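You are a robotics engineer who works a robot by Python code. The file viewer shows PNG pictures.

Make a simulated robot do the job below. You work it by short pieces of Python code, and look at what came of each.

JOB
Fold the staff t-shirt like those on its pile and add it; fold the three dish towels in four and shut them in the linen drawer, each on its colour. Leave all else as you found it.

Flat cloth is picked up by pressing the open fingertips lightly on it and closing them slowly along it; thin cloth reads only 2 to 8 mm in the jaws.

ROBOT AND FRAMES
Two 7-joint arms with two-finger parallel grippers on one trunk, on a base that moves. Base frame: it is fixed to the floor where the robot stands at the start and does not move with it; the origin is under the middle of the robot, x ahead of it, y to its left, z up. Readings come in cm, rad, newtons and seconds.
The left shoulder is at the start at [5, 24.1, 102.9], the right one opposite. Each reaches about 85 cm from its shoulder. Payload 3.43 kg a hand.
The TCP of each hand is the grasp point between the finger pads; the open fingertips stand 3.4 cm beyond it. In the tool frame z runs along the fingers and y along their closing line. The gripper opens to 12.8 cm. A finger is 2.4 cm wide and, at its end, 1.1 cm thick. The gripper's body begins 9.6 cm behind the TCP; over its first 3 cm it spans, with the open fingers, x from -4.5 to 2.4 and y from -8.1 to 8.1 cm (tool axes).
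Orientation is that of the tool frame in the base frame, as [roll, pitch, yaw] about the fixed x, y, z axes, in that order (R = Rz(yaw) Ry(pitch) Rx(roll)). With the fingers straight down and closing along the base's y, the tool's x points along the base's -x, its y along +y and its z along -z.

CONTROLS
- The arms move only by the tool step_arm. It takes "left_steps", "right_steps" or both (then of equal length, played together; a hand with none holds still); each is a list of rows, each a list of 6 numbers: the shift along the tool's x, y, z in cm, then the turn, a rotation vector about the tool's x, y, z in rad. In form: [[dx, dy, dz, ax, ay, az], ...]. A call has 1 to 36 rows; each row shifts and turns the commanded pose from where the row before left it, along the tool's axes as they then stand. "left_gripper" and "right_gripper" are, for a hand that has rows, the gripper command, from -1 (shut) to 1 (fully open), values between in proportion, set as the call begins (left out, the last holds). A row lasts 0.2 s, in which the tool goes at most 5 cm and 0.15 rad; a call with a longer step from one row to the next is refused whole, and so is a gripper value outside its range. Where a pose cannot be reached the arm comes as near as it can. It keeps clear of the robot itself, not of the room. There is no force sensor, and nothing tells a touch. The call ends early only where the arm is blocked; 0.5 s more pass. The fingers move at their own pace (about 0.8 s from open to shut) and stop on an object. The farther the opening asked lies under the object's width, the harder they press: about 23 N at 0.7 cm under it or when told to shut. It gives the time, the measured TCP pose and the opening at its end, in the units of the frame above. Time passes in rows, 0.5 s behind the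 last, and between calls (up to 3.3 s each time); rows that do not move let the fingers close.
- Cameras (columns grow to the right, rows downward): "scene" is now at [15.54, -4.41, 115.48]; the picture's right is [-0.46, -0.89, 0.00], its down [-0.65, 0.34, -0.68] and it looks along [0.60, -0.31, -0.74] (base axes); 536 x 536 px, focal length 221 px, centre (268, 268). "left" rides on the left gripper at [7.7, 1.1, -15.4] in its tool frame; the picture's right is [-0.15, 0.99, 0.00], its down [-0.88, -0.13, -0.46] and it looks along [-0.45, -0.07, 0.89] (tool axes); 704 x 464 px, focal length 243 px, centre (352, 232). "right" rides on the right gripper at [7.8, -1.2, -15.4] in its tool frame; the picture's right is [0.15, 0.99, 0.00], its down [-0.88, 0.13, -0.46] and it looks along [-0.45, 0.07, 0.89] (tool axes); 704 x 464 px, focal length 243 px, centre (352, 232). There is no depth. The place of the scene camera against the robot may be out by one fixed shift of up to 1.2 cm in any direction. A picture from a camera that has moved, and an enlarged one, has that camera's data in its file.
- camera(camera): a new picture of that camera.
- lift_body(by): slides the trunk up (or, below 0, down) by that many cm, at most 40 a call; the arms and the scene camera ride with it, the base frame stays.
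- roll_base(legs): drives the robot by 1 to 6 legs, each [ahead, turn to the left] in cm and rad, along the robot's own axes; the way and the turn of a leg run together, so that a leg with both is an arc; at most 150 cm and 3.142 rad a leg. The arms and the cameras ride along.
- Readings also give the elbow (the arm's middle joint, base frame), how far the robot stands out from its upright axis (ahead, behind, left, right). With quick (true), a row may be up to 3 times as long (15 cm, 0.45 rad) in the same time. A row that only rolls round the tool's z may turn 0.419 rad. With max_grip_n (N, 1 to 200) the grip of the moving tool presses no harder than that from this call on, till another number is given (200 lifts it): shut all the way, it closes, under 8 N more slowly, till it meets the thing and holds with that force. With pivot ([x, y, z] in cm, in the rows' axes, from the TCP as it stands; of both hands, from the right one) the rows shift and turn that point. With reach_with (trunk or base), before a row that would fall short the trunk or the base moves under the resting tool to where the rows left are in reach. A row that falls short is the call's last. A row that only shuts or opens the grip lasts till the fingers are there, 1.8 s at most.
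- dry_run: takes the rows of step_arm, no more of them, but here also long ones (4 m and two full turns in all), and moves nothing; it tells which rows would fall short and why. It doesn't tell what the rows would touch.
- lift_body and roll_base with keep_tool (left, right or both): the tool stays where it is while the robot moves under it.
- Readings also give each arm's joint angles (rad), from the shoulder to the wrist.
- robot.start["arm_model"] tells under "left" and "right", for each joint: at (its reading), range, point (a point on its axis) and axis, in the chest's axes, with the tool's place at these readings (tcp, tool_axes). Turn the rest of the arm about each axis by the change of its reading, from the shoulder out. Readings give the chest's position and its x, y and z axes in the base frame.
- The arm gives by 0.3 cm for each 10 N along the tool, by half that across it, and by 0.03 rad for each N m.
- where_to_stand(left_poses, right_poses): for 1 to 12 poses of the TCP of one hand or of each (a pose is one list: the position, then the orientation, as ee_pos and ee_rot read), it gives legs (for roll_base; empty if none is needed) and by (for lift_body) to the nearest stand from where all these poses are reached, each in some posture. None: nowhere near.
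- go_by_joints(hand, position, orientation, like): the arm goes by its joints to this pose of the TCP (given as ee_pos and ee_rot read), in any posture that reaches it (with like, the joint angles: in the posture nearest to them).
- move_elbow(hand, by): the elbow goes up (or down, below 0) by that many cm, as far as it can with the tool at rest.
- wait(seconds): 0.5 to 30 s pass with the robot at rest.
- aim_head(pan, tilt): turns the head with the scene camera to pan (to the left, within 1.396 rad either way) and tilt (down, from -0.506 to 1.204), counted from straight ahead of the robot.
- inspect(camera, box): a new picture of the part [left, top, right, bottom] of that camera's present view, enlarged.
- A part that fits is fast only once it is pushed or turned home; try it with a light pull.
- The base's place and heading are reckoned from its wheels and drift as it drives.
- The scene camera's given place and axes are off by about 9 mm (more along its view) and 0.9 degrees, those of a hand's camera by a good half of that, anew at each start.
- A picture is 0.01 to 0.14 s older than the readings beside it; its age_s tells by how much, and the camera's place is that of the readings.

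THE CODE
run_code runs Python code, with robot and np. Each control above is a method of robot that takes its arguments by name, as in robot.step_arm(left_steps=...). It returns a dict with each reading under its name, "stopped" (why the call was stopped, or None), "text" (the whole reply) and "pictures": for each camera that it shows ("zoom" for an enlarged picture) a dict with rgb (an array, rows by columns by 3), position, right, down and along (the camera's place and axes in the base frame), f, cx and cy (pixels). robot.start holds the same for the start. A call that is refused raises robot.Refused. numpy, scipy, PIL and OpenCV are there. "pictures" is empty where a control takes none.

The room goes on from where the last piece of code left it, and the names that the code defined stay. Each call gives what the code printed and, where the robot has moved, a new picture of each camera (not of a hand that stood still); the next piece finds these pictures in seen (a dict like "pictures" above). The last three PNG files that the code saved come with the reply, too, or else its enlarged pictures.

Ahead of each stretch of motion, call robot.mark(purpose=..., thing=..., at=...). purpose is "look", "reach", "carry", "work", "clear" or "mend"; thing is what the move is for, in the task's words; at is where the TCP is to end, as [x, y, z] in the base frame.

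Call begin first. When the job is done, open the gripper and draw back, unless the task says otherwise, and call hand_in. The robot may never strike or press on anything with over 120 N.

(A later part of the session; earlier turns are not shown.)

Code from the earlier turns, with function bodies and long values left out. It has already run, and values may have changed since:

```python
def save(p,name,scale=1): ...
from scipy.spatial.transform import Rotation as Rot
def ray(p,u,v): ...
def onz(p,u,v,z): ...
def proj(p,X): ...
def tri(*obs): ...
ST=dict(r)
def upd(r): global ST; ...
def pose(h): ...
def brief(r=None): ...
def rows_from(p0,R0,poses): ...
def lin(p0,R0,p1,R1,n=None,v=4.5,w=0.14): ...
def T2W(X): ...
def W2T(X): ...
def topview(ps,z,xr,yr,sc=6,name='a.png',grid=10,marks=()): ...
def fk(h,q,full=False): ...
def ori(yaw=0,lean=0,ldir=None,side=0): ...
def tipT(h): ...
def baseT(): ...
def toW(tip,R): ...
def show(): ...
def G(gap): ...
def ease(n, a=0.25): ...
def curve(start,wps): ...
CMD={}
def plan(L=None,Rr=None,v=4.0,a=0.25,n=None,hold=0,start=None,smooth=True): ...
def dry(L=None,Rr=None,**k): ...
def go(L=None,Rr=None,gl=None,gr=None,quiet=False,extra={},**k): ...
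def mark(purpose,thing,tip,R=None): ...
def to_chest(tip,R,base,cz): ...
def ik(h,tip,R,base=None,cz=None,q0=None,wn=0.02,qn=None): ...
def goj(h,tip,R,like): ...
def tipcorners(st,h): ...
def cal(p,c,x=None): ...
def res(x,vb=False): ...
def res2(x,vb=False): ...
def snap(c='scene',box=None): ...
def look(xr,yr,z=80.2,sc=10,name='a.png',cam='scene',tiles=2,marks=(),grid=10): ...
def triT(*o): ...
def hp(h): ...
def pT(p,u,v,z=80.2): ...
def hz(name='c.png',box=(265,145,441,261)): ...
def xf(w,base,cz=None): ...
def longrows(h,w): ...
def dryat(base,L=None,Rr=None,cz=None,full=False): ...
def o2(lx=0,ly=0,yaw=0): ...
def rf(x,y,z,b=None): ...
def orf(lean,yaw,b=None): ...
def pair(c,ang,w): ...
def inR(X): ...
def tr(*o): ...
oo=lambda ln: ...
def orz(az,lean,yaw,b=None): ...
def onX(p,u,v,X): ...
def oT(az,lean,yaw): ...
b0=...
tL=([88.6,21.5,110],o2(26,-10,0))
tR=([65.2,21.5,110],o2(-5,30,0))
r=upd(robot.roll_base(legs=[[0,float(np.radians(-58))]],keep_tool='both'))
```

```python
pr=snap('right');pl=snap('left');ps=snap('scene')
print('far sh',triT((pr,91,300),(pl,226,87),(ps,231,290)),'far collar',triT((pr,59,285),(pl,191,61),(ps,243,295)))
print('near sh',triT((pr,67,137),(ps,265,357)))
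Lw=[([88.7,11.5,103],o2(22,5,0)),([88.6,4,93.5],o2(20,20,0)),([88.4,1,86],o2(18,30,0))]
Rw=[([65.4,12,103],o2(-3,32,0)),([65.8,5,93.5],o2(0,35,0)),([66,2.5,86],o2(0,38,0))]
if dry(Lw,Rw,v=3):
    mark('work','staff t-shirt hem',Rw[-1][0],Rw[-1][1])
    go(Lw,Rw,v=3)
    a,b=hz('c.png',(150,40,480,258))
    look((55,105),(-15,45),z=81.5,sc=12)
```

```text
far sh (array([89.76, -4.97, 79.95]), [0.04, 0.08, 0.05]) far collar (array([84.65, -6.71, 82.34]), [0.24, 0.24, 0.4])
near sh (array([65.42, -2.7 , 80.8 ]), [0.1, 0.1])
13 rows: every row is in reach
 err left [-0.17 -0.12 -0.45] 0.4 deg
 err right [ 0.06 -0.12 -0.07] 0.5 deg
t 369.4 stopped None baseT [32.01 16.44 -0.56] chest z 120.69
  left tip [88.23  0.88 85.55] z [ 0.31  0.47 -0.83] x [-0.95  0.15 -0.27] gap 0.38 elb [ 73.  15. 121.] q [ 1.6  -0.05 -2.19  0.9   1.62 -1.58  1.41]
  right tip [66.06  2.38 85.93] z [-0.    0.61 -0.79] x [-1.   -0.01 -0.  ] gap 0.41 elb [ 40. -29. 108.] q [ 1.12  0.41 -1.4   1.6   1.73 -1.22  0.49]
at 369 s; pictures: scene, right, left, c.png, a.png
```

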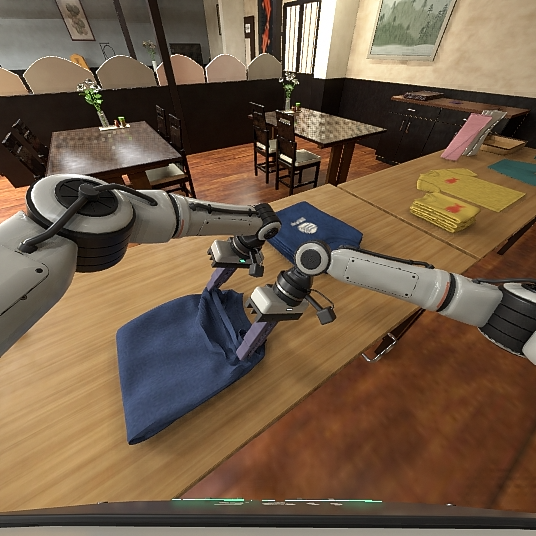

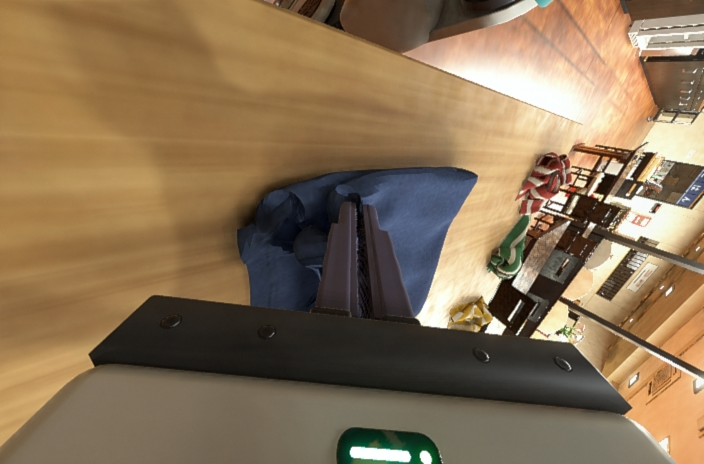

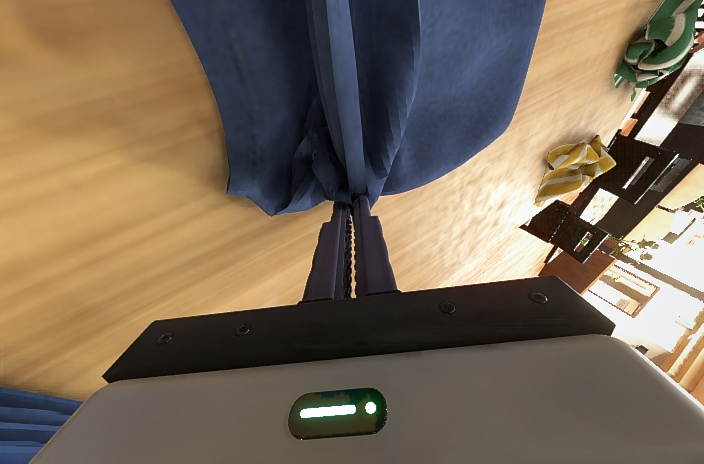

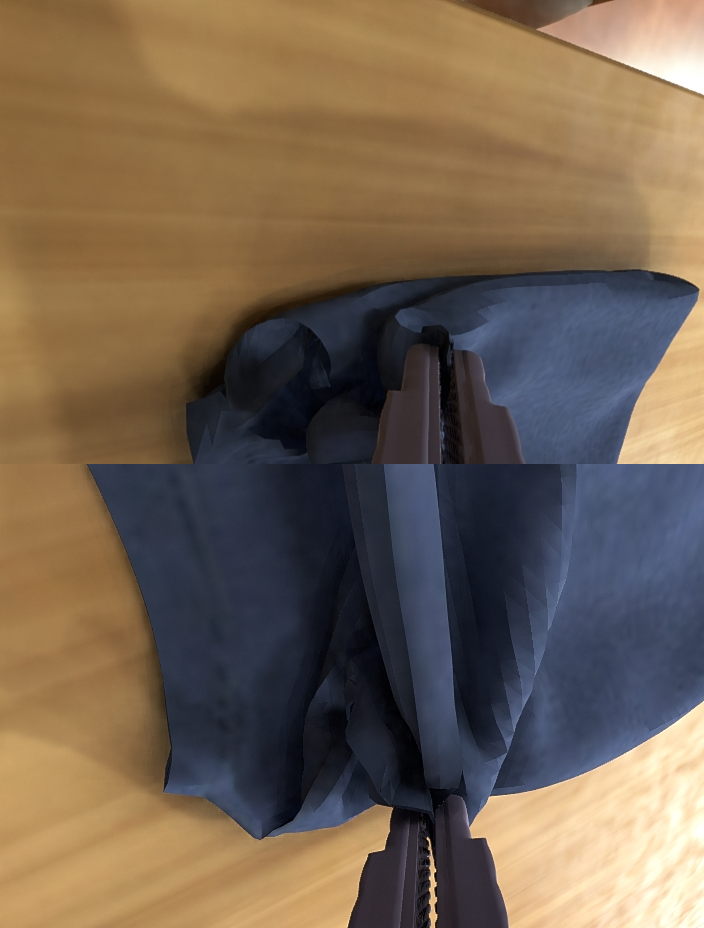

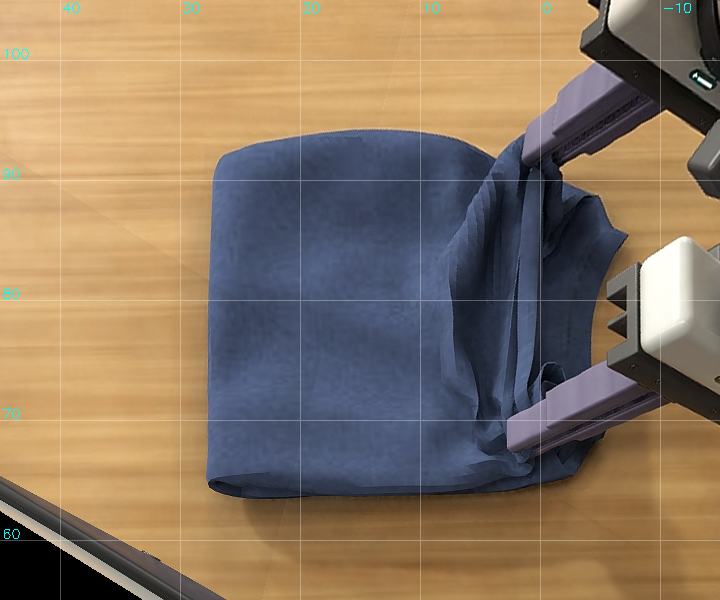

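```python
mark('work','staff t-shirt hem',[66.2,1.2,83.8],o2(0,40,0))
go([([88.5,-0.3,83.8],o2(18,31,0))],[([66.2,1.2,83.9],o2(0,40,0))],v=1.5,start=CMD,quiet=True)
mark('reach','staff t-shirt shoulders',[66.3,-0.8,87],o2(0,14,0))
go([([88.5,-0.7,84.2],o2(18,31,0))],[([66.2,0.8,84.3],o2(0,40,0))],gl=2.5,gr=2.5,n=1,hold=1,start=CMD,quiet=True)
go([([88.3,-3,86],o2(16,28,0)),([88,-3,88],o2(12,16,0))],[([66.2,-1.8,86],o2(0,35,0)),([66.3,-1.2,88],o2(0,16,0))],v=2.5,start=CMD,quiet=True)
go([([88,-2.8,87.3],o2(11,14,0))],[([66.3,-1,87.3],o2(0,14,0))],gl=7.5,gr=7.5,n=2,hold=1,start=CMD)
a,b=hz('c.png',(200,70,480,255))
zs=snap('scene',(180,265,300,385));save(zs,'a.png',1.5)
```

```text
err left [-0.08  0.05 -0.2 ] 0.3 deg
 err right [0.19 0.05 0.04] 0.5 deg
t 373.9 stopped None baseT [32.01 16.44 -0.56] chest z 120.69
  left tip [87.92 -2.75 87.1 ] z [ 0.19  0.24 -0.95] x [-0.98  0.05 -0.18] gap 7.53 elb [ 76.  19. 121.] q [ 1.62  0.11 -1.97  1.    1.61 -1.48  1.43]
  right tip [66.49 -0.95 87.34] z [ 0.    0.24 -0.97] x [-1.   -0.01 -0.  ] gap 7.44 elb [ 45. -28. 114.] q [ 1.34  0.29 -1.53  1.69  1.51 -1.39  0.81]
at 374 s; pictures: scene, right, left, c.png, a.png
```

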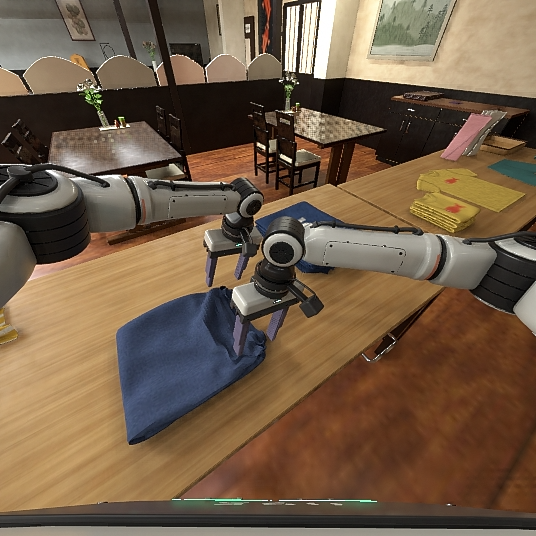

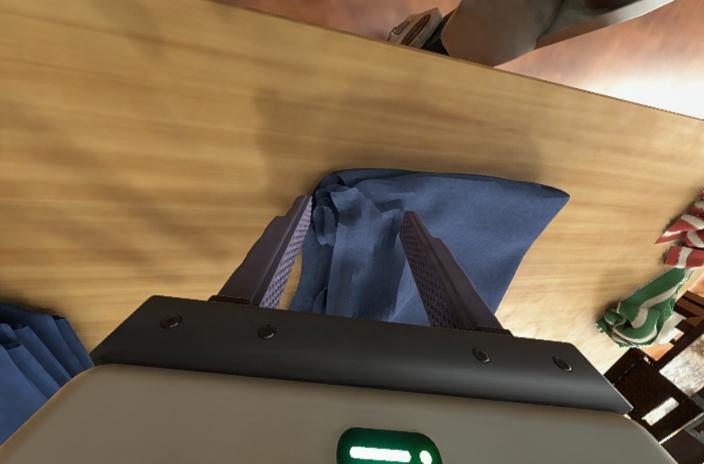

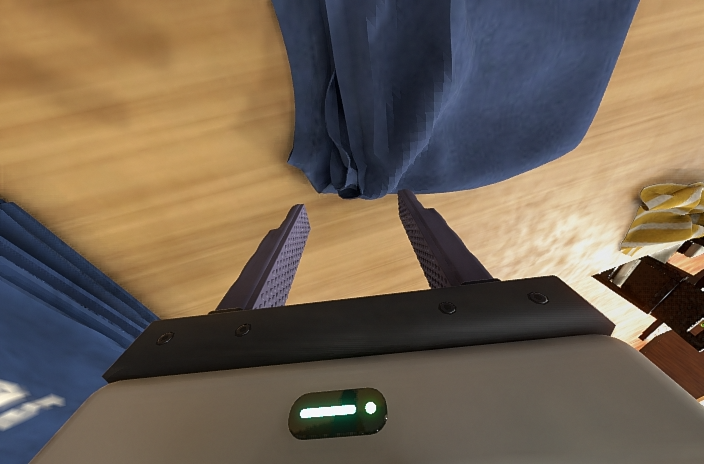

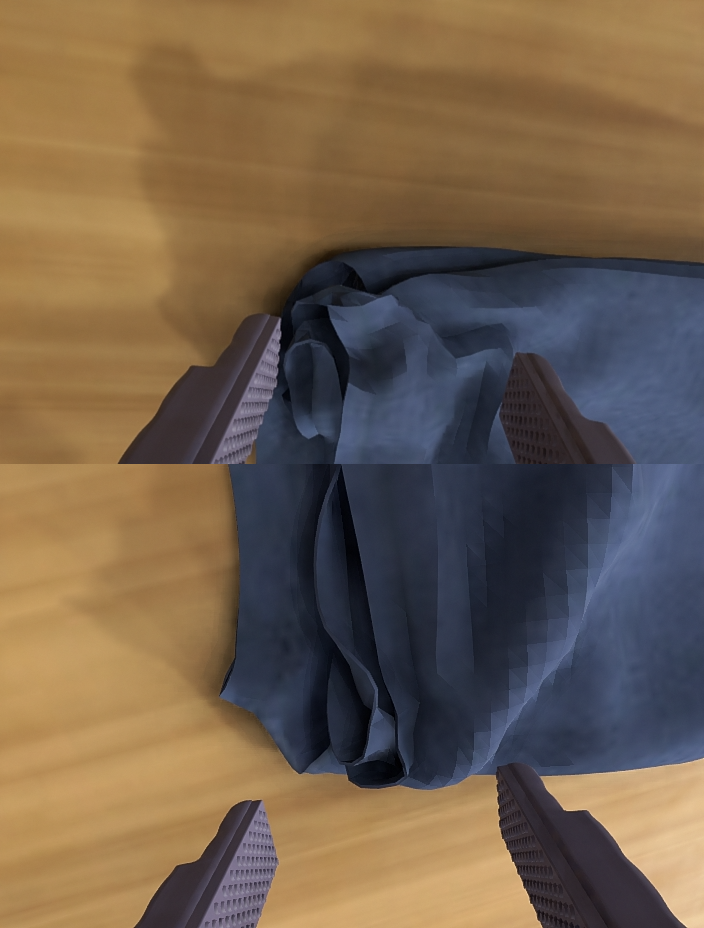

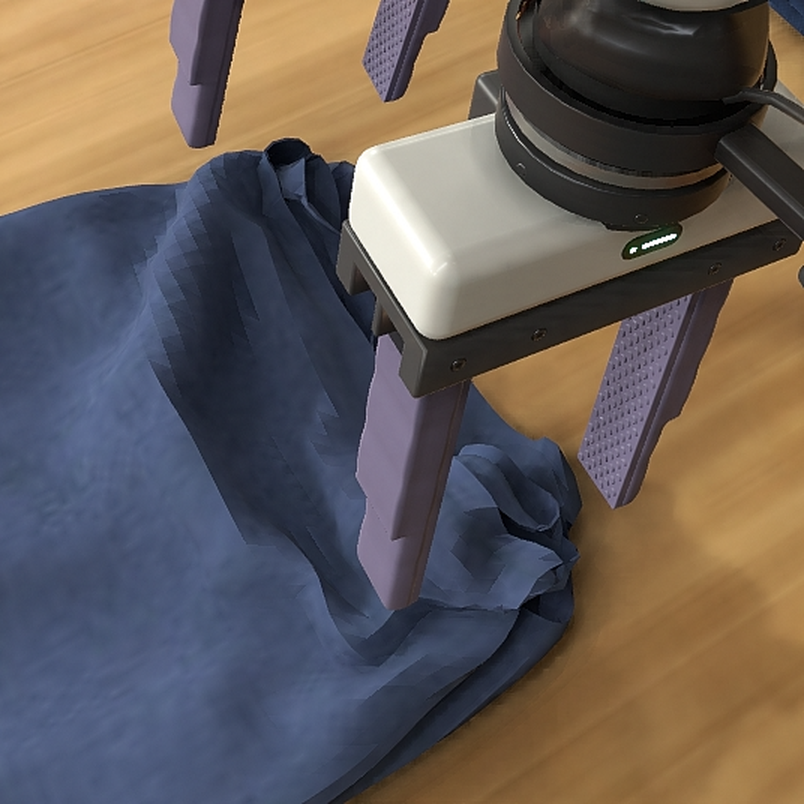

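```python
for uv in [(302,772),(280,748),(258,718),(221,694),(378,786),(400,720),(500,774)]: print('L',uv,pT(b,uv[0],uv[1]-464,80.3),pT(b,uv[0],uv[1]-464,81.5),pT(b,uv[0],uv[1]-464,83))
for uv in [(345,252),(310,272),(283,315),(260,440),(330,305),(335,460),(440,246)]: print('R',uv,pT(a,*uv,80.3),pT(a,*uv,81.5),pT(a,*uv,83))
print('far hem',triT((b,378,772-464),(zs,288/1.5,150/1.5)))
print('near hem',triT((a,330,305),(zs,563/1.5,562/1.5)))
```

```text
L (302, 772) [89.64 -4.79 80.3 ] [89.03 -4.85 81.5 ] [88.26 -4.93 83.  ]
L (280, 748) [88.32 -5.43 80.3 ] [87.77 -5.45 81.5 ] [87.09 -5.49 83.  ]
L (258, 718) [86.84 -5.95 80.3 ] [86.37 -5.95 81.5 ] [85.78 -5.96 83.  ]
L (221, 694) [85.56 -7.05 80.3 ] [85.16 -7.   81.5 ] [84.65 -6.93 83.  ]
L (378, 786) [91.29 -1.63 80.3 ] [90.59 -1.85 81.5 ] [89.72 -2.12 83.  ]
L (400, 720) [88.45 -0.19 80.3 ] [87.9  -0.48 81.5 ] [87.21 -0.85 83.  ]
L (500, 774) [92.41  4.29 80.3 ] [91.65  3.77 81.5 ] [90.71  3.13 83.  ]
R (345, 252) [65.05 -1.69 80.3 ] [64.77 -1.94 81.5 ] [64.41 -2.26 83.  ]
R (310, 272) [66.01 -3.02 80.3 ] [65.68 -3.21 81.5 ] [65.26 -3.44 83.  ]
R (283, 315) [67.93 -3.95 80.3 ] [67.5  -4.09 81.5 ] [66.96 -4.27 83.  ]
R (260, 440) [74.03 -4.49 80.3 ] [73.3  -4.61 81.5 ] [72.39 -4.75 83.  ]
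R (330, 305) [67.33 -2.03 80.3 ] [66.94 -2.27 81.5 ] [66.44 -2.57 83.  ]
R (335, 460) [75.09 -0.85 80.3 ] [74.31 -1.15 81.5 ] [73.33 -1.52 83.  ]
R (440, 246) [64.4  2.3 80.3] [64.14  1.85 81.5 ] [63.83  1.28 83.  ]
far hem (array([88.39, -2.27, 84.31]), [0.0, 0.0])
near hem (array([65.96, -2.85, 84.36]), [0.03, 0.03])
at 374 s; pictures: none, as the robot has not moved
```

```python
def jp(X,Yin,w,t,lx,press=0.3,zmin=0):
    z=80.0+(w/2+0.6)*np.sin(np.radians(t))+1.2*abs(np.sin(np.radians(lx)))-press
    return ([X,Yin-w/2*np.cos(np.radians(t)),max(z,zmin)],o2(lx,t,0))
SL=[jp(88.0,1.3,8,9,10),jp(88.0,1.1,5.5,12,10),jp(88.0,0.9,3,18,11),jp(88.0,0.6,0.8,21,12,zmin=80.75)]
SR=[jp(66.2,2.2,7.5,9,0),jp(66.2,2.0,5.2,12,0),jp(66.2,1.8,3,18,0),jp(66.2,1.5,0.8,21,0,zmin=80.55)]
print([np.round(s_[0],2) for s_ in SL+SR])
if dry(SL,SR,v=2,start=CMD):
    mark('reach','staff t-shirt shoulders',*SR[0])
    go(SL[:1],SR[:1],gl=8,gr=7.5,v=2,start=CMD,quiet=True);print(tipT('left')[0],tipT('right')[0])
    a0,b0_=hz('b.png',(200,70,480,255))
```

```text
[array([88.  , -2.65, 80.63]), array([88.  , -1.59, 80.6 ]), array([88.  , -0.53, 80.58]), array([88.  ,  0.23, 80.75]), array([66.2 , -1.5 , 80.38]), array([66.2 , -0.54, 80.37]), array([66.2 ,  0.37, 80.35]), array([66.2 ,  1.13, 80.55])]
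8 rows: every row is in reach
[87.92 -2.66 80.94] [66.35 -1.69 80.7 ]
at 375 s; pictures: scene, right, left, b.png
```

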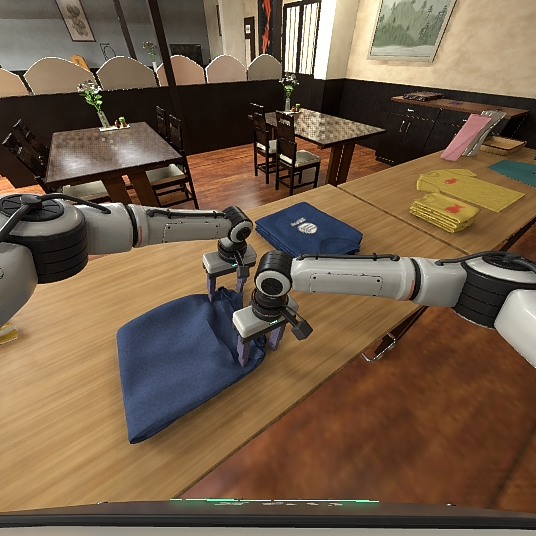

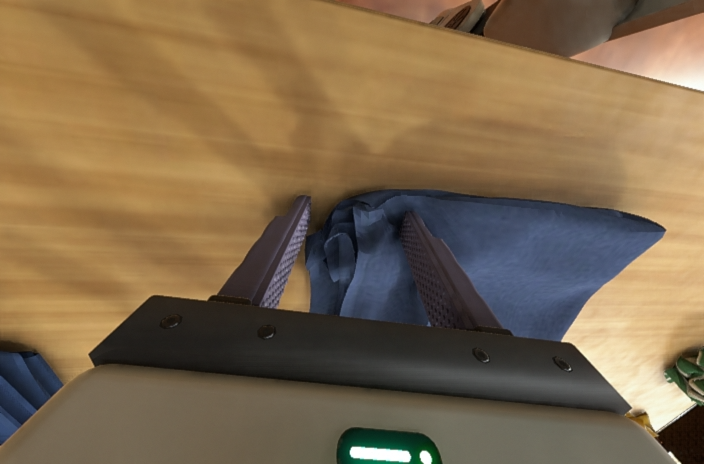

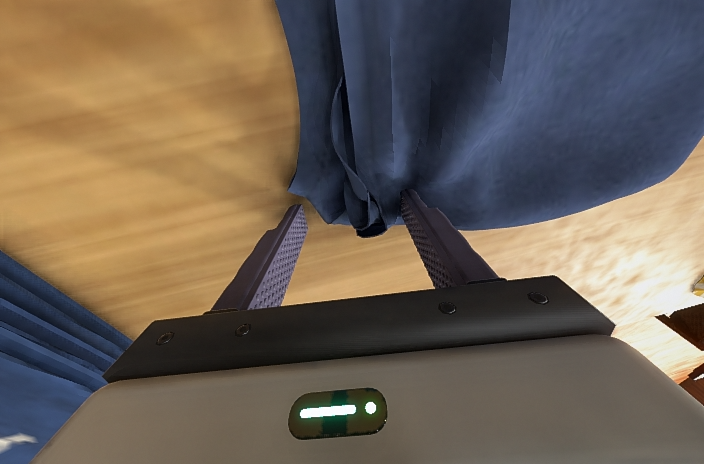

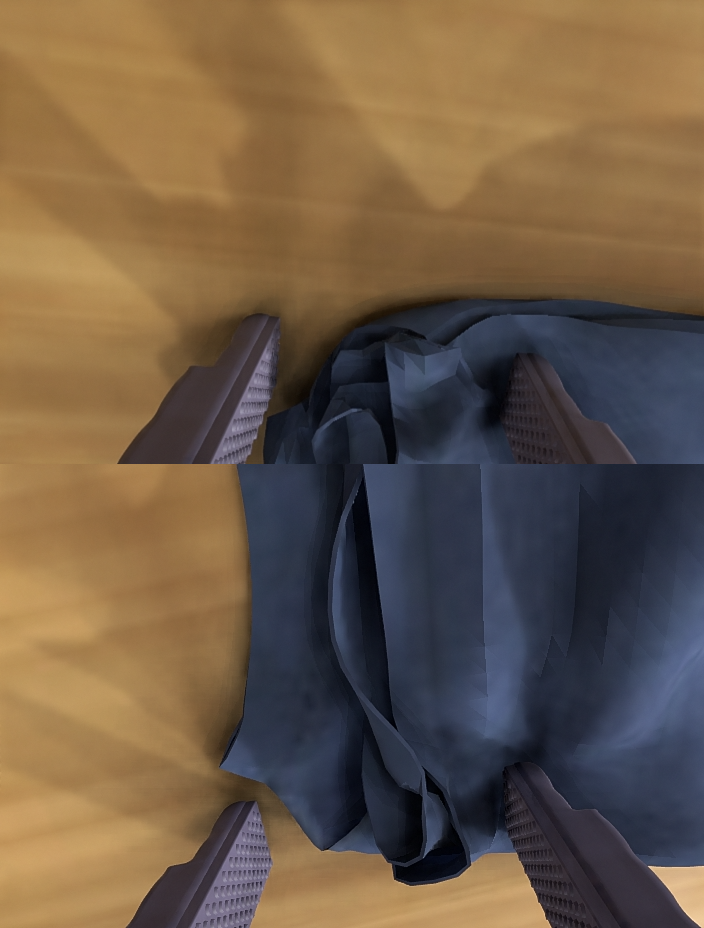

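```python
go(SL[1:2],SR[1:2],gl=5.5,gr=5.2,n=2,a=0,start=CMD,quiet=True)
go(SL[2:3],SR[2:3],gl=3,gr=3,n=2,a=0,start=CMD,quiet=True)
a0,b0_=hz('b.png',(270,130,440,242))
go(SL[3:4],SR[3:4],gl=0,gr=0,n=2,a=0,hold=3,start=CMD,quiet=True)
print(ST['left_finger_gap'],ST['right_finger_gap'],tipT('left')[0],tipT('right')[0])
mark('carry','staff t-shirt',[66.2,1.8,87],o2(0,22,0))
go([([88.2,1.0,87],o2(13,22,0))],[([66.1,1.8,87],o2(0,22,0))],v=2,start=CMD)
a,b=hz('c.png',(250,110,450,242))
zs=snap('scene',(180,255,300,375));save(zs,'a.png',1.5)
```

```text
err left [-0.18 -0.47  0.37] 1.1 deg
 err right [ 0.18 -0.58  0.3 ] 0.9 deg
 err left [-0.24 -0.3   0.4 ] 0.6 deg
 err right [ 0.25 -0.31  0.4 ] 0.7 deg
 err right [ 0.26 -0.1   0.42] 0.4 deg
1.01 1.07 [87.76  0.09 81.01] [66.46  1.03 80.97]
 err left [-0.04 -0.22 -0.16] 0.2 deg
 err right [ 0.08 -0.03  0.03] 0.3 deg
t 381.8 stopped None baseT [32.01 16.44 -0.56] chest z 120.64
  left tip [88.16  0.78 86.84] z [ 0.22  0.36 -0.9 ] x [-0.98  0.08 -0.21] gap 0.92 elb [ 76.  19. 122.] q [ 1.62  0.1  -2.04  1.03  1.59 -1.56  1.44]
  right tip [66.18  1.77 87.03] z [ 0.    0.37 -0.93] x [-1.  0. -0.] gap 0.9 elb [ 44. -29. 112.] q [ 1.28  0.31 -1.49  1.69  1.56 -1.32  0.77]
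at 382 s; pictures: scene, right, left, b.png, c.png, a.png
```

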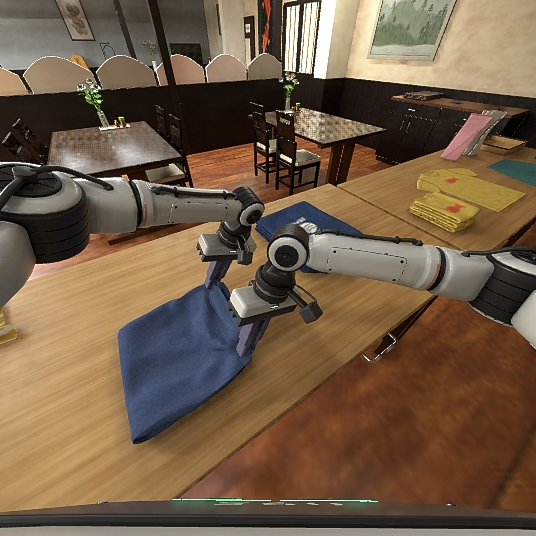

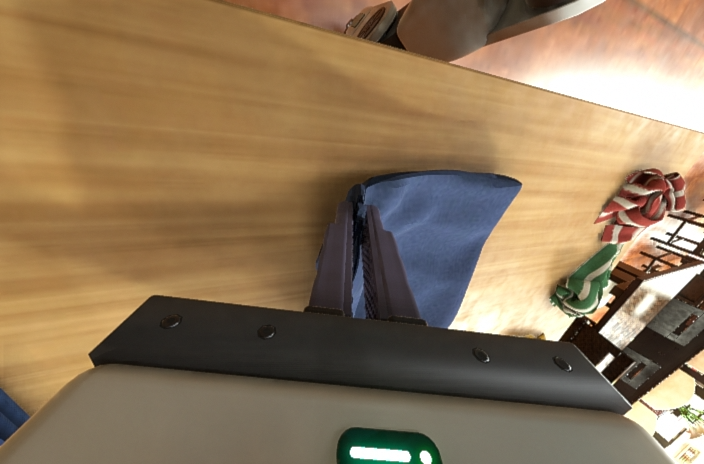

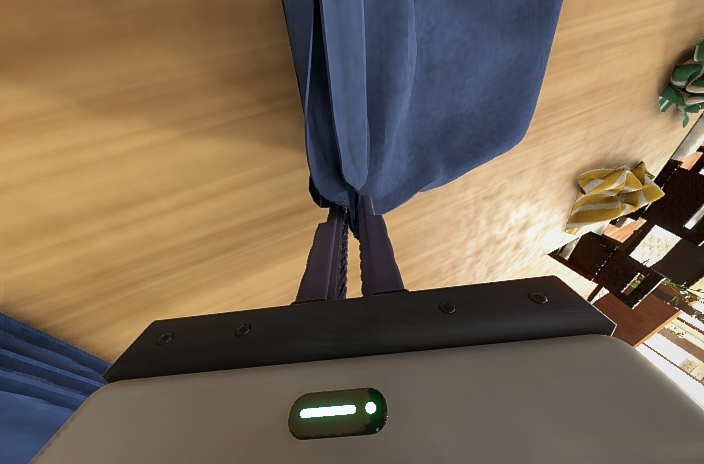

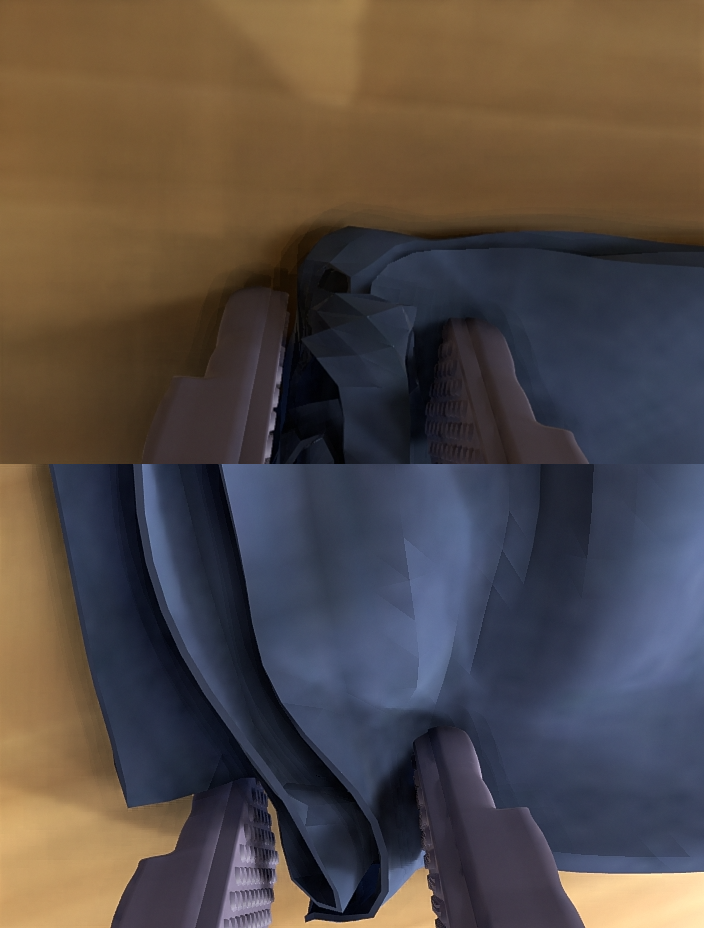

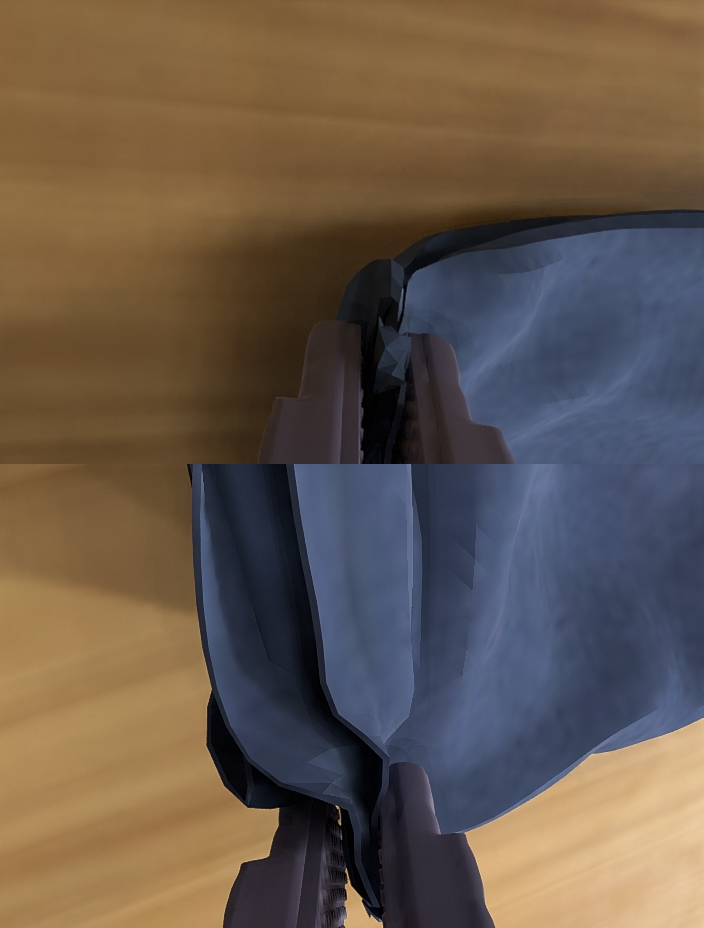

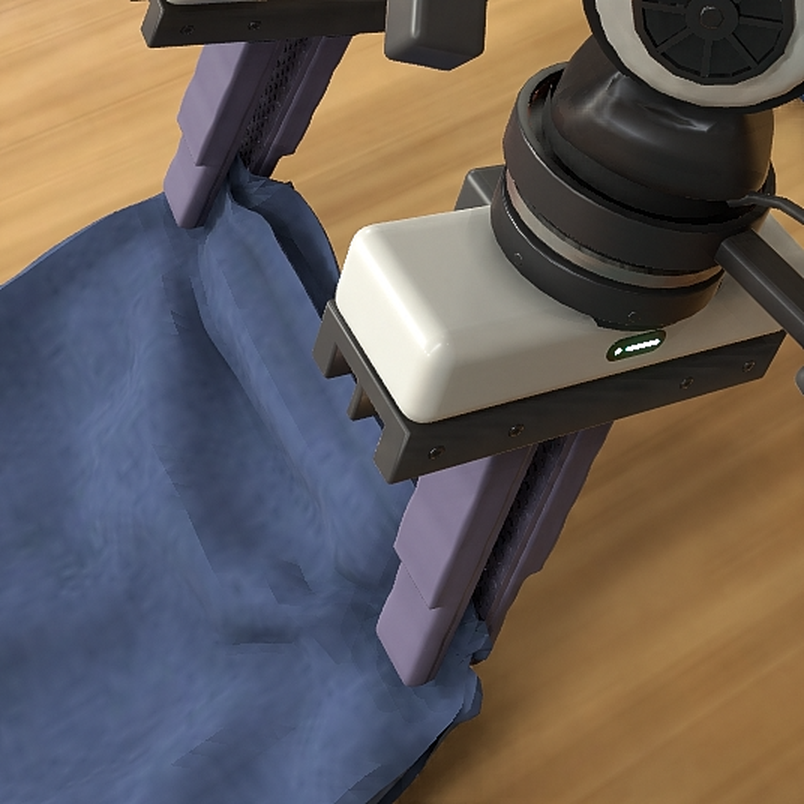

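```python
def carry(c,ang,lean,w=22.4,side=0):
    # c centre, ang = direction the print faces; fingers lean toward that direction by lean
    u=np.array([-np.sin(np.radians(ang)),np.cos(np.radians(ang)),0])*w/2
    Rz=Rot.from_euler('z',ang,degrees=True)
    return (np.array(c)+u,Rz*o2(lean,side,90)),(np.array(c)-u,Rz*o2(lean,0,90))
print((carry([77,1,87],-90,-22,side=13)[0][1].inv()*CMD['left'][1]).magnitude(),carry([77,1,87],-90,-22))
W_=[carry([77,4,100],-88,-12,side=12),carry([76.5,4,116],-80,0,side=10),carry([75,0,121],-65,5,side=5)]
Lw=[w[0] for w in W_];Rw=[w[1] for w in W_]
W2=[carry([73,-8,123],-32,10)]
print(dryat((32,16.44,-32),Lw+[w[0] for w in W2],Rw+[w[1] for w in W2]))
if dry(Lw,Rw,v=2.8,start=CMD):
    mark('carry','staff t-shirt',*Rw[-1])
    go(Lw,Rw,v=2.8,start=CMD)
    a,b=hz('c.png',(250,110,450,242))
```

```text
0.08640748602349856 ((array([88.2,  1. , 87. ]), Rotation.from_matrix(array([[-1.  ,  0.  , -0.  ],
                            [-0.  ,  0.93,  0.37],
                            [ 0.  ,  0.37, -0.93]]))), (array([65.8,  1. , 87. ]), Rotation.from_matrix(array([[-1.  ,  0.  , -0.  ],
                            [-0.  ,  0.93,  0.37],
                            [ 0.  ,  0.37, -0.93]]))))
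every row is in reach
16 rows: every row is in reach
 err left [-0.3  -0.04 -0.15] 0.5 deg
 err right [ 0.3  -0.03  0.07] 0.5 deg
t 385.6 stopped None baseT [32.01 16.44 -0.56] chest z 120.68
  left tip [ 84.85   4.69 120.85] z [ 0.11 -0.04 -0.99] x [-0.91 -0.41 -0.08] gap 0.9 elb [ 75.  34. 137.] q [ 2.23  0.51 -1.73  1.31  1.98 -1.81  1.79]
  right tip [ 65.15  -4.76 121.07] z [ 0.03 -0.09 -1.  ] x [-0.9  -0.43  0.  ] gap 0.91 elb [ 43. -22. 140.] q [ 2.24  0.15 -1.52  1.41  2.12 -1.83  0.33]
at 386 s; pictures: scene, right, left, c.png
```

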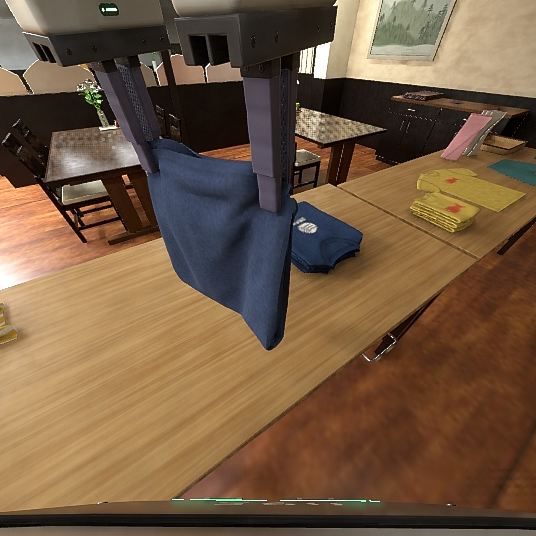

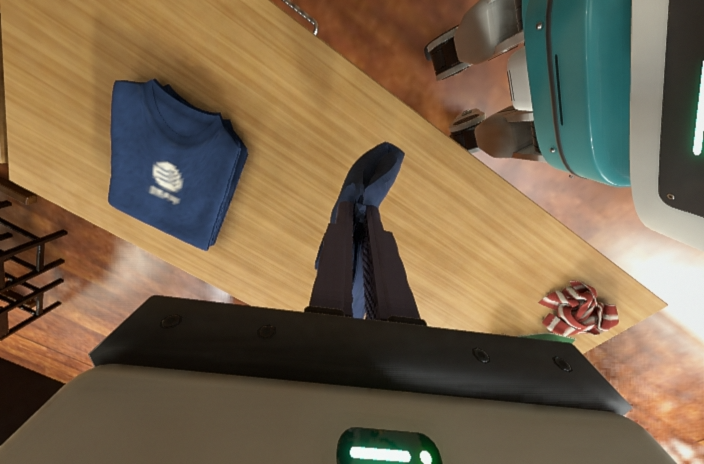

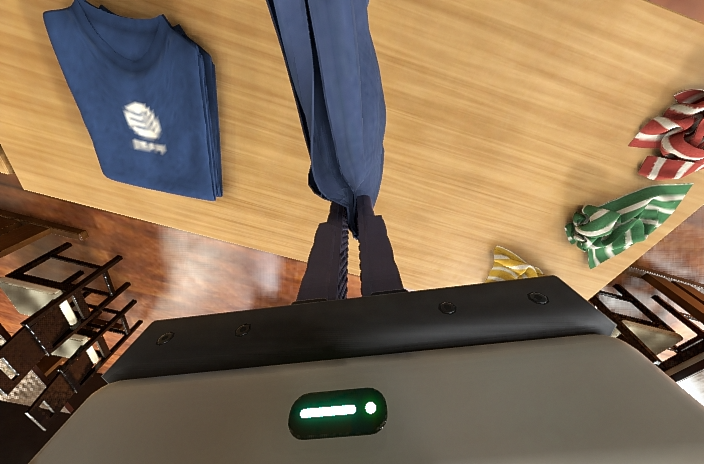

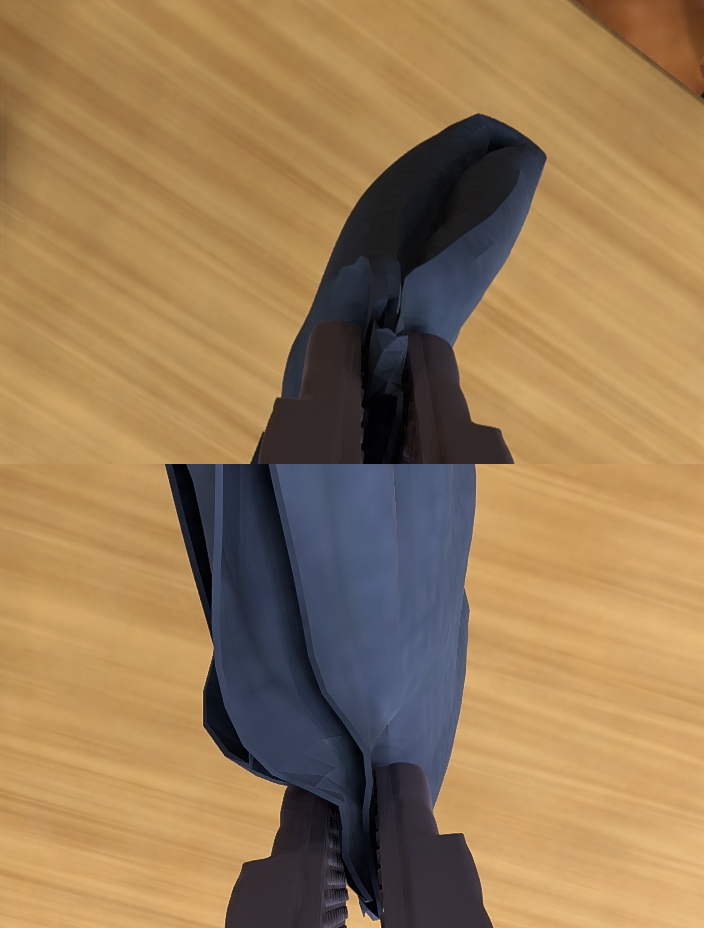

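```python
b0=baseT();hd=np.degrees(b0[2])
w=carry(rf(54,0,123),hd,35,w=22.6)
print(w[0][0],w[1][0])
if dry([w[0]],[w[1]],v=2.8,start=CMD):
    mark('carry','staff t-shirt',[92,-54,123],o2(35,0,90))
    go([w[0]],[w[1]],v=2.8,start=CMD,quiet=True)
    def sim(b,legs):
        x,y,t=b
        for a_,d_ in legs:
            c_=a_*np.sinc(d_/2/np.pi);x+=c_*np.cos(t+d_/2);y+=c_*np.sin(t+d_/2);t+=d_;print('  ',round(x,1),round(y,1),round(np.degrees(t),1))
    legs=[[-8,np.radians(-25)],[6,np.radians(-42)],[50,0],[16,np.radians(101)]]
    sim(baseT(),legs)
    r=upd(robot.roll_base(legs=[[float(a_),float(d_)] for a_,d_ in legs]));show()
```

```text
[ 83.72  -2.77 123.  ] [ 71.68 -21.9  123.  ]
10 rows: every row is in reach
   26.4 22.0 -57.2
   27.6 16.3 -99.2
   19.6 -33.1 -99.2
   28.8 -43.6 1.8
t 399.4 stopped None baseT [ 29.49 -42.49   0.02] chest z 120.7
  left tip [ 82.85 -30.28 122.72] z [ 0.57  0.01 -0.82] x [ 0.02 -1.    0.  ] gap 0.79 elb [ 54.  -4. 140.] q [ 2.37  0.52 -1.79  1.7   1.72 -1.43  2.73]
  right tip [ 83.33 -52.81 123.07] z [ 0.58  0.01 -0.82] x [ 0.02 -1.   -0.  ] gap 0.79 elb [ 58. -80. 137.] q [ 2.2   0.53 -1.57  1.7   1.59 -1.58 -0.41]
at 400 s; pictures: scene, right, left
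```

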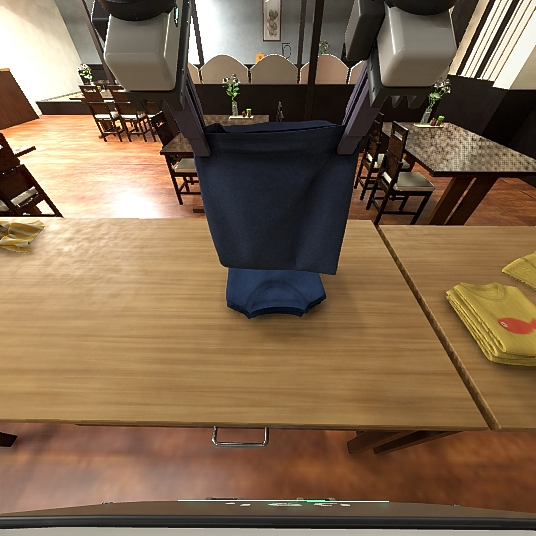

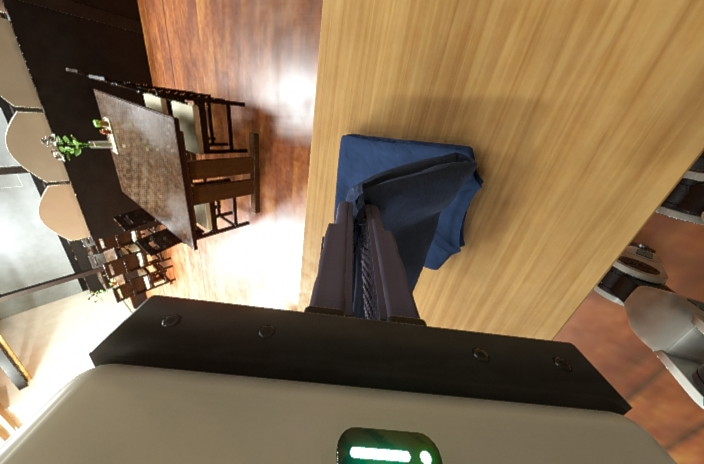

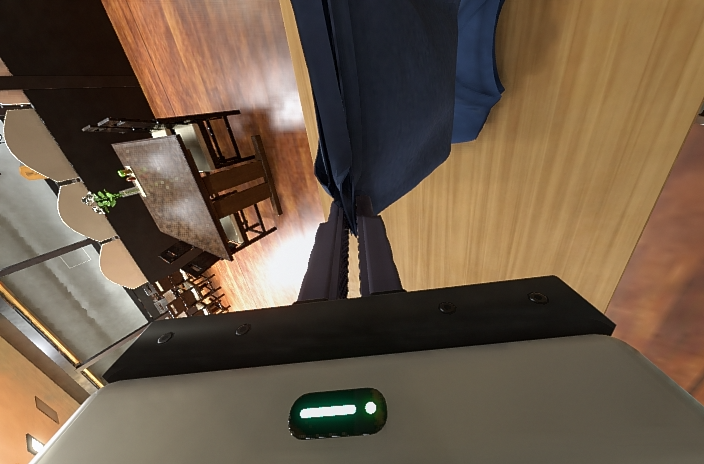

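```python
pr=snap('right');pl=snap('left');ps=snap('scene')
zs=snap('scene',(205,220,355,370));save(zs,'a.png',1.5)
zr=snap('right',(300,110,510,290));save(zr,'b.png',1.2)
print('edge',[pT(ps,u,v,80).round(1) for u,v in [(10,419),(250,424),(490,428),(374,219),(100,218)]])
```

```text
edge [array([53.6, 11.7, 80. ]), array([ 54.1, -37.9,  80. ]), array([ 54.8, -86.1,  80. ]), array([131.4, -86.7,  80. ]), array([128.9,  36.3,  80. ])]
at 400 s; pictures: a.png, b.png
```

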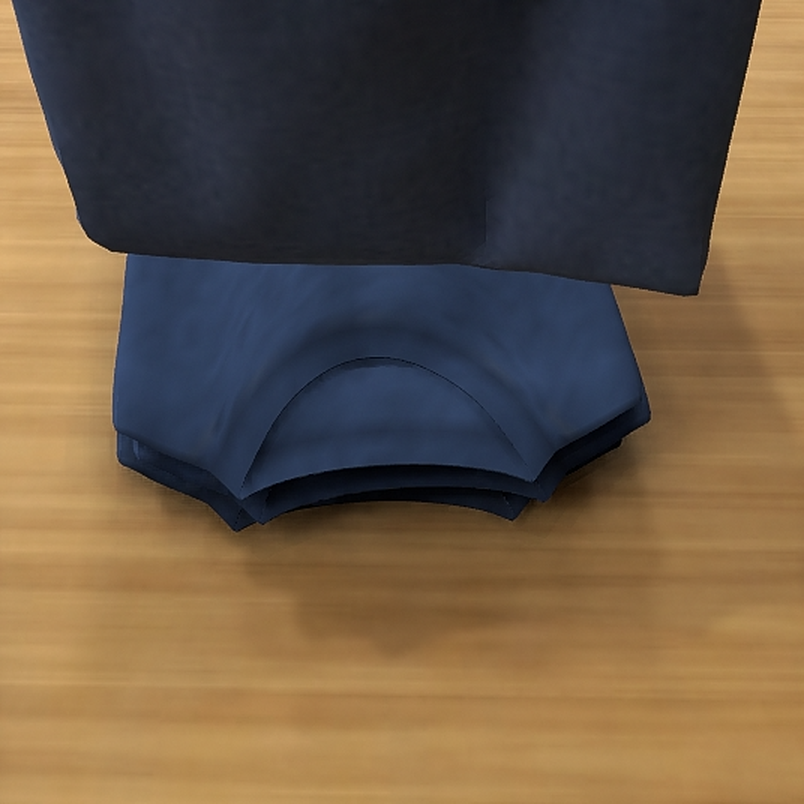

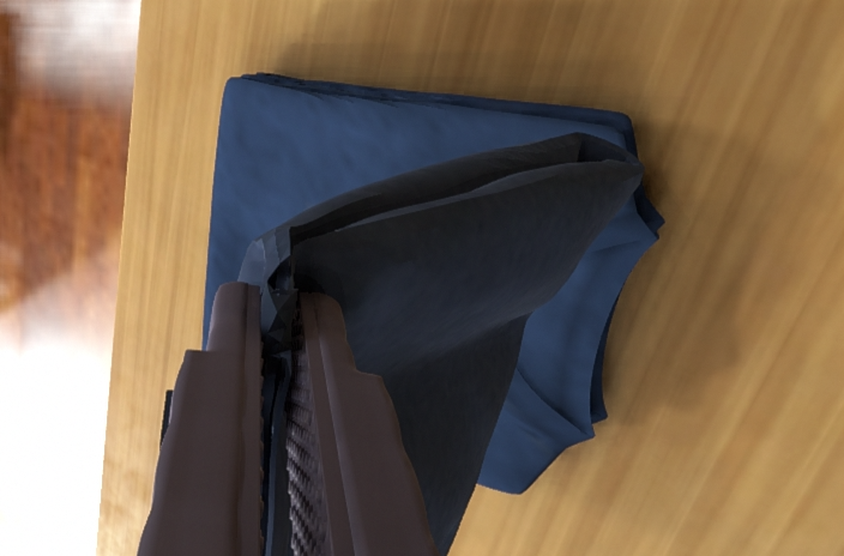

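```python
print('collar L',triT((zs,243/1.5,497/1.5),(zr,594/1.2,436/1.2)))
print('collar R',triT((zs,535/1.5,481/1.5),(zr,657/1.2,238/1.2)))
print('sh L',triT((zs,116/1.5,428/1.5),(zr,522/1.2,493/1.2)))
print('sh R',triT((zs,643/1.5,400/1.5),(zr,618/1.2,128/1.2)))
for z_ in (84.5,85.5,86.5): print('far R',pT(zr,229/1.2,79/1.2,z_),'far edge',pT(zr,205/1.2,335/1.2,z_))
print('bundle bottom R',triT((zs,698/1.5,293/1.5),(zr,641/1.2,170/1.2)))
print('bundle bottom L',triT((zs,95/1.5,243/1.5),(pl,450,158)))
```

```text
collar L (array([ 77.7 , -36.14,  84.62]), [0.1, 0.1])
collar R (array([ 79.09, -50.61,  84.54]), [0.11, 0.11])
sh L (array([ 80.71, -29.69,  85.76]), [0.12, 0.12])
sh R (array([ 83.61, -56.47,  85.5 ]), [0.12, 0.12])
far R [114.81 -52.97  84.5 ] far edge [113.21 -29.6   84.5 ]
far R [114.06 -53.1   85.5 ] far edge [112.5  -30.17  85.5 ]
far R [113.32 -53.24  86.5 ] far edge [111.79 -30.73  86.5 ]
bundle bottom R (array([ 79.73, -55.9 ,  97.75]), [0.22, 0.22])
bundle bottom L (array([ 82.24, -29.03,  97.5 ]), [0.94, 0.94])
at 400 s; pictures: none, as the robot has not moved
```

```python
ax=np.array([np.cos(np.radians(5.5)),np.sin(np.radians(5.5)),0]);c0=np.array([113.1,-40.05+0.9,0])
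def pw(d,z,lean,w=22.8): return carry(c0+ax*d+[0,0,z],5.5,lean,w=w)
W1=[pw(-12,119.5,45),pw(-2.0,115,52),pw(-1.3,112,52)]
W2=[pw(-8,109,52),pw(-16.5,103,55),pw(-22.5,95.5,60),pw(-25.3,90.5,65)]
W3=[pw(-26.2,88,68)]
al=W1+W2+W3
print(dryat(tuple(baseT()*[1,1,180/np.pi]),[w[0] for w in al],[w[1] for w in al]))
if dry([w[0] for w in W1],[w[1] for w in W1],v=2.8):
    mark('carry','staff t-shirt',*W1[-1][1])
    go([w[0] for w in W1],[w[1] for w in W1],v=2.8)
    zs=snap('scene',(205,130,355,330));save(zs,'a.png',1.5)
```

```text
every row is in reach
14 rows: every row is in reach
 err left [-0.1  -0.14 -0.03] 0.2 deg
 err right [0.03 0.29 0.11] 0.3 deg
t 403.3 stopped None baseT [ 29.49 -42.49   0.02] chest z 120.69
  left tip [110.61 -28.07 111.97] z [ 0.78  0.07 -0.62] x [ 0.1 -1.   0. ] gap 0.79 elb [ 63. -15. 129.] q [ 1.87  0.15 -1.95  0.83  1.31 -0.89  2.52]
  right tip [112.92 -50.34 112.11] z [ 0.78  0.08 -0.62] x [ 0.1  -0.99  0.  ] gap 0.78 elb [ 65. -67. 126.] q [ 1.73  0.08 -1.64  0.61  1.25 -0.87 -0.97]
at 404 s; pictures: scene, right, left, a.png
```

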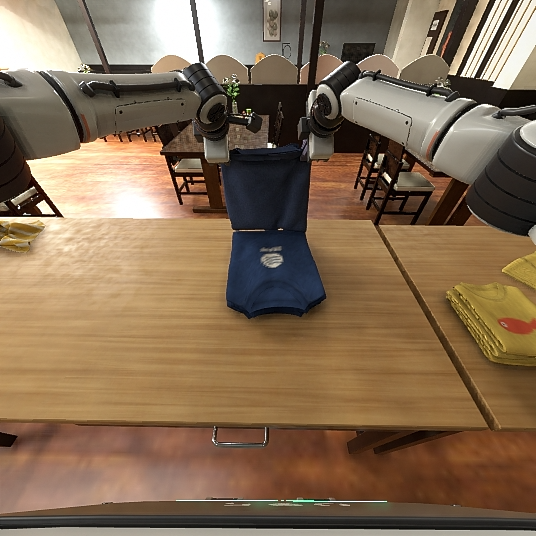

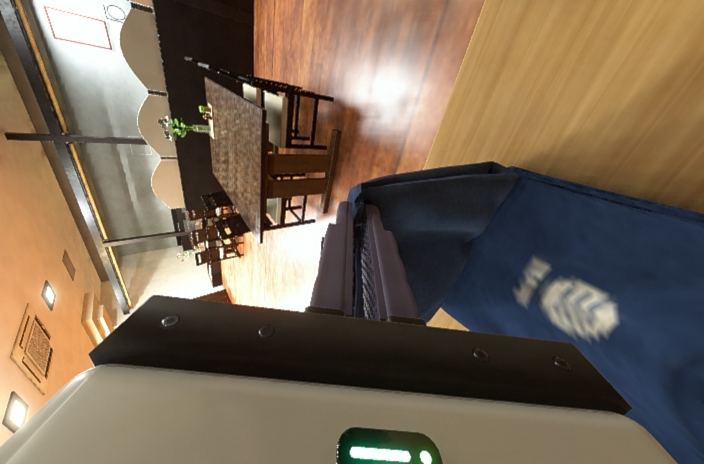

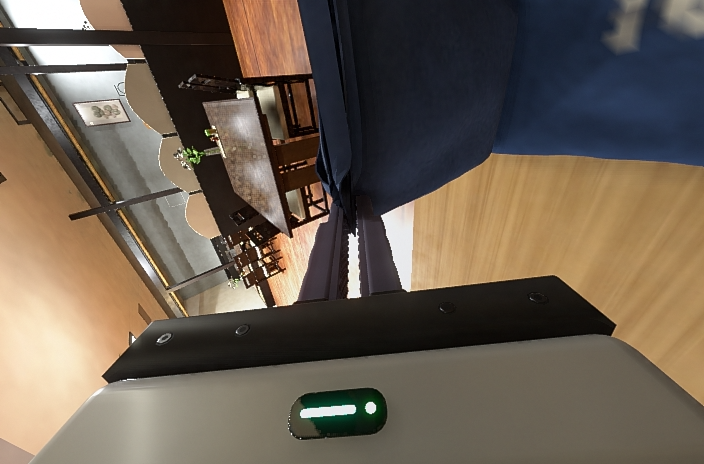

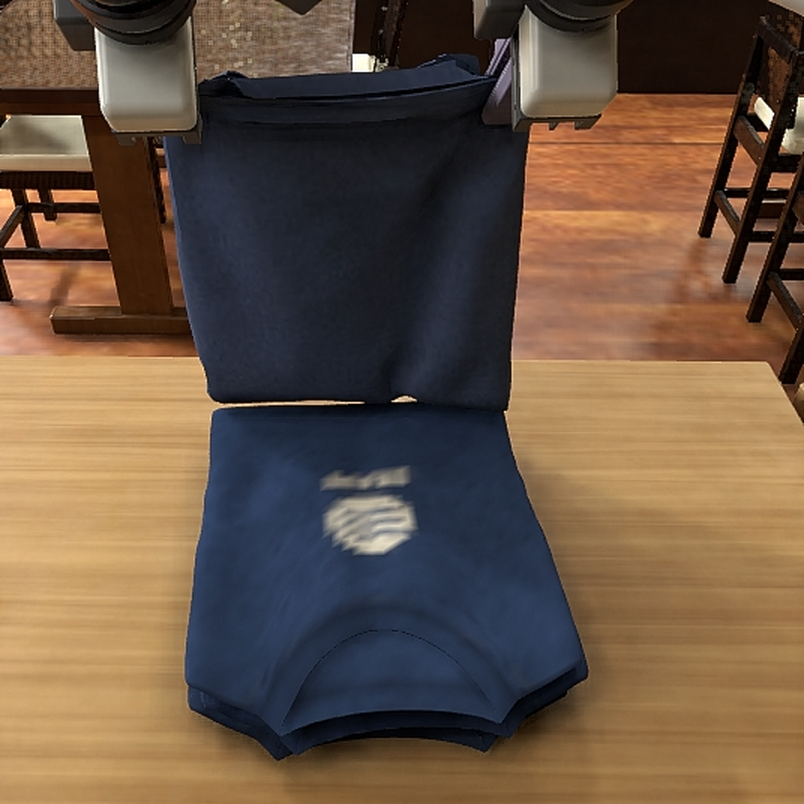

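```python
W2=[pw(-3,110.2,52),pw(-9,107.7,53),pw(-16.8,102,56),pw(-22.3,95.3,60),pw(-25,90.8,65)]
if dry([w[0] for w in W2],[w[1] for w in W2],v=2.4,start=CMD):
    mark('carry','staff t-shirt',*W2[-1][1])
    go([w[0] for w in W2],[w[1] for w in W2],v=2.4,start=CMD)
    zs=snap('scene',(205,205,345,345));save(zs,'a.png',1.5)
    a,b=hz('c.png',(130,60,570,350))
```

```text
16 rows: every row is in reach
 err left [ 0.07 -0.09  0.02] 0.3 deg
 err right [0.09 0.02 0.04] 0.5 deg
t 407.4 stopped None baseT [ 29.49 -42.49   0.02] chest z 120.7
  left tip [ 87.19 -30.29  90.82] z [ 0.9   0.08 -0.43] x [ 0.09 -1.   -0.  ] gap 0.8 elb [ 53.  -4. 101.] q [ 0.77  0.53 -1.31  1.97 -0.24 -1.44  2.99]
  right tip [ 89.39 -52.87  90.84] z [ 0.9   0.09 -0.43] x [ 0.1  -0.99  0.  ] gap 0.78 elb [ 61. -82. 115.] q [ 1.41  0.6  -2.02  1.96 -0.01 -1.24  0.33]
at 408 s; pictures: scene, right, left, a.png, c.png
```

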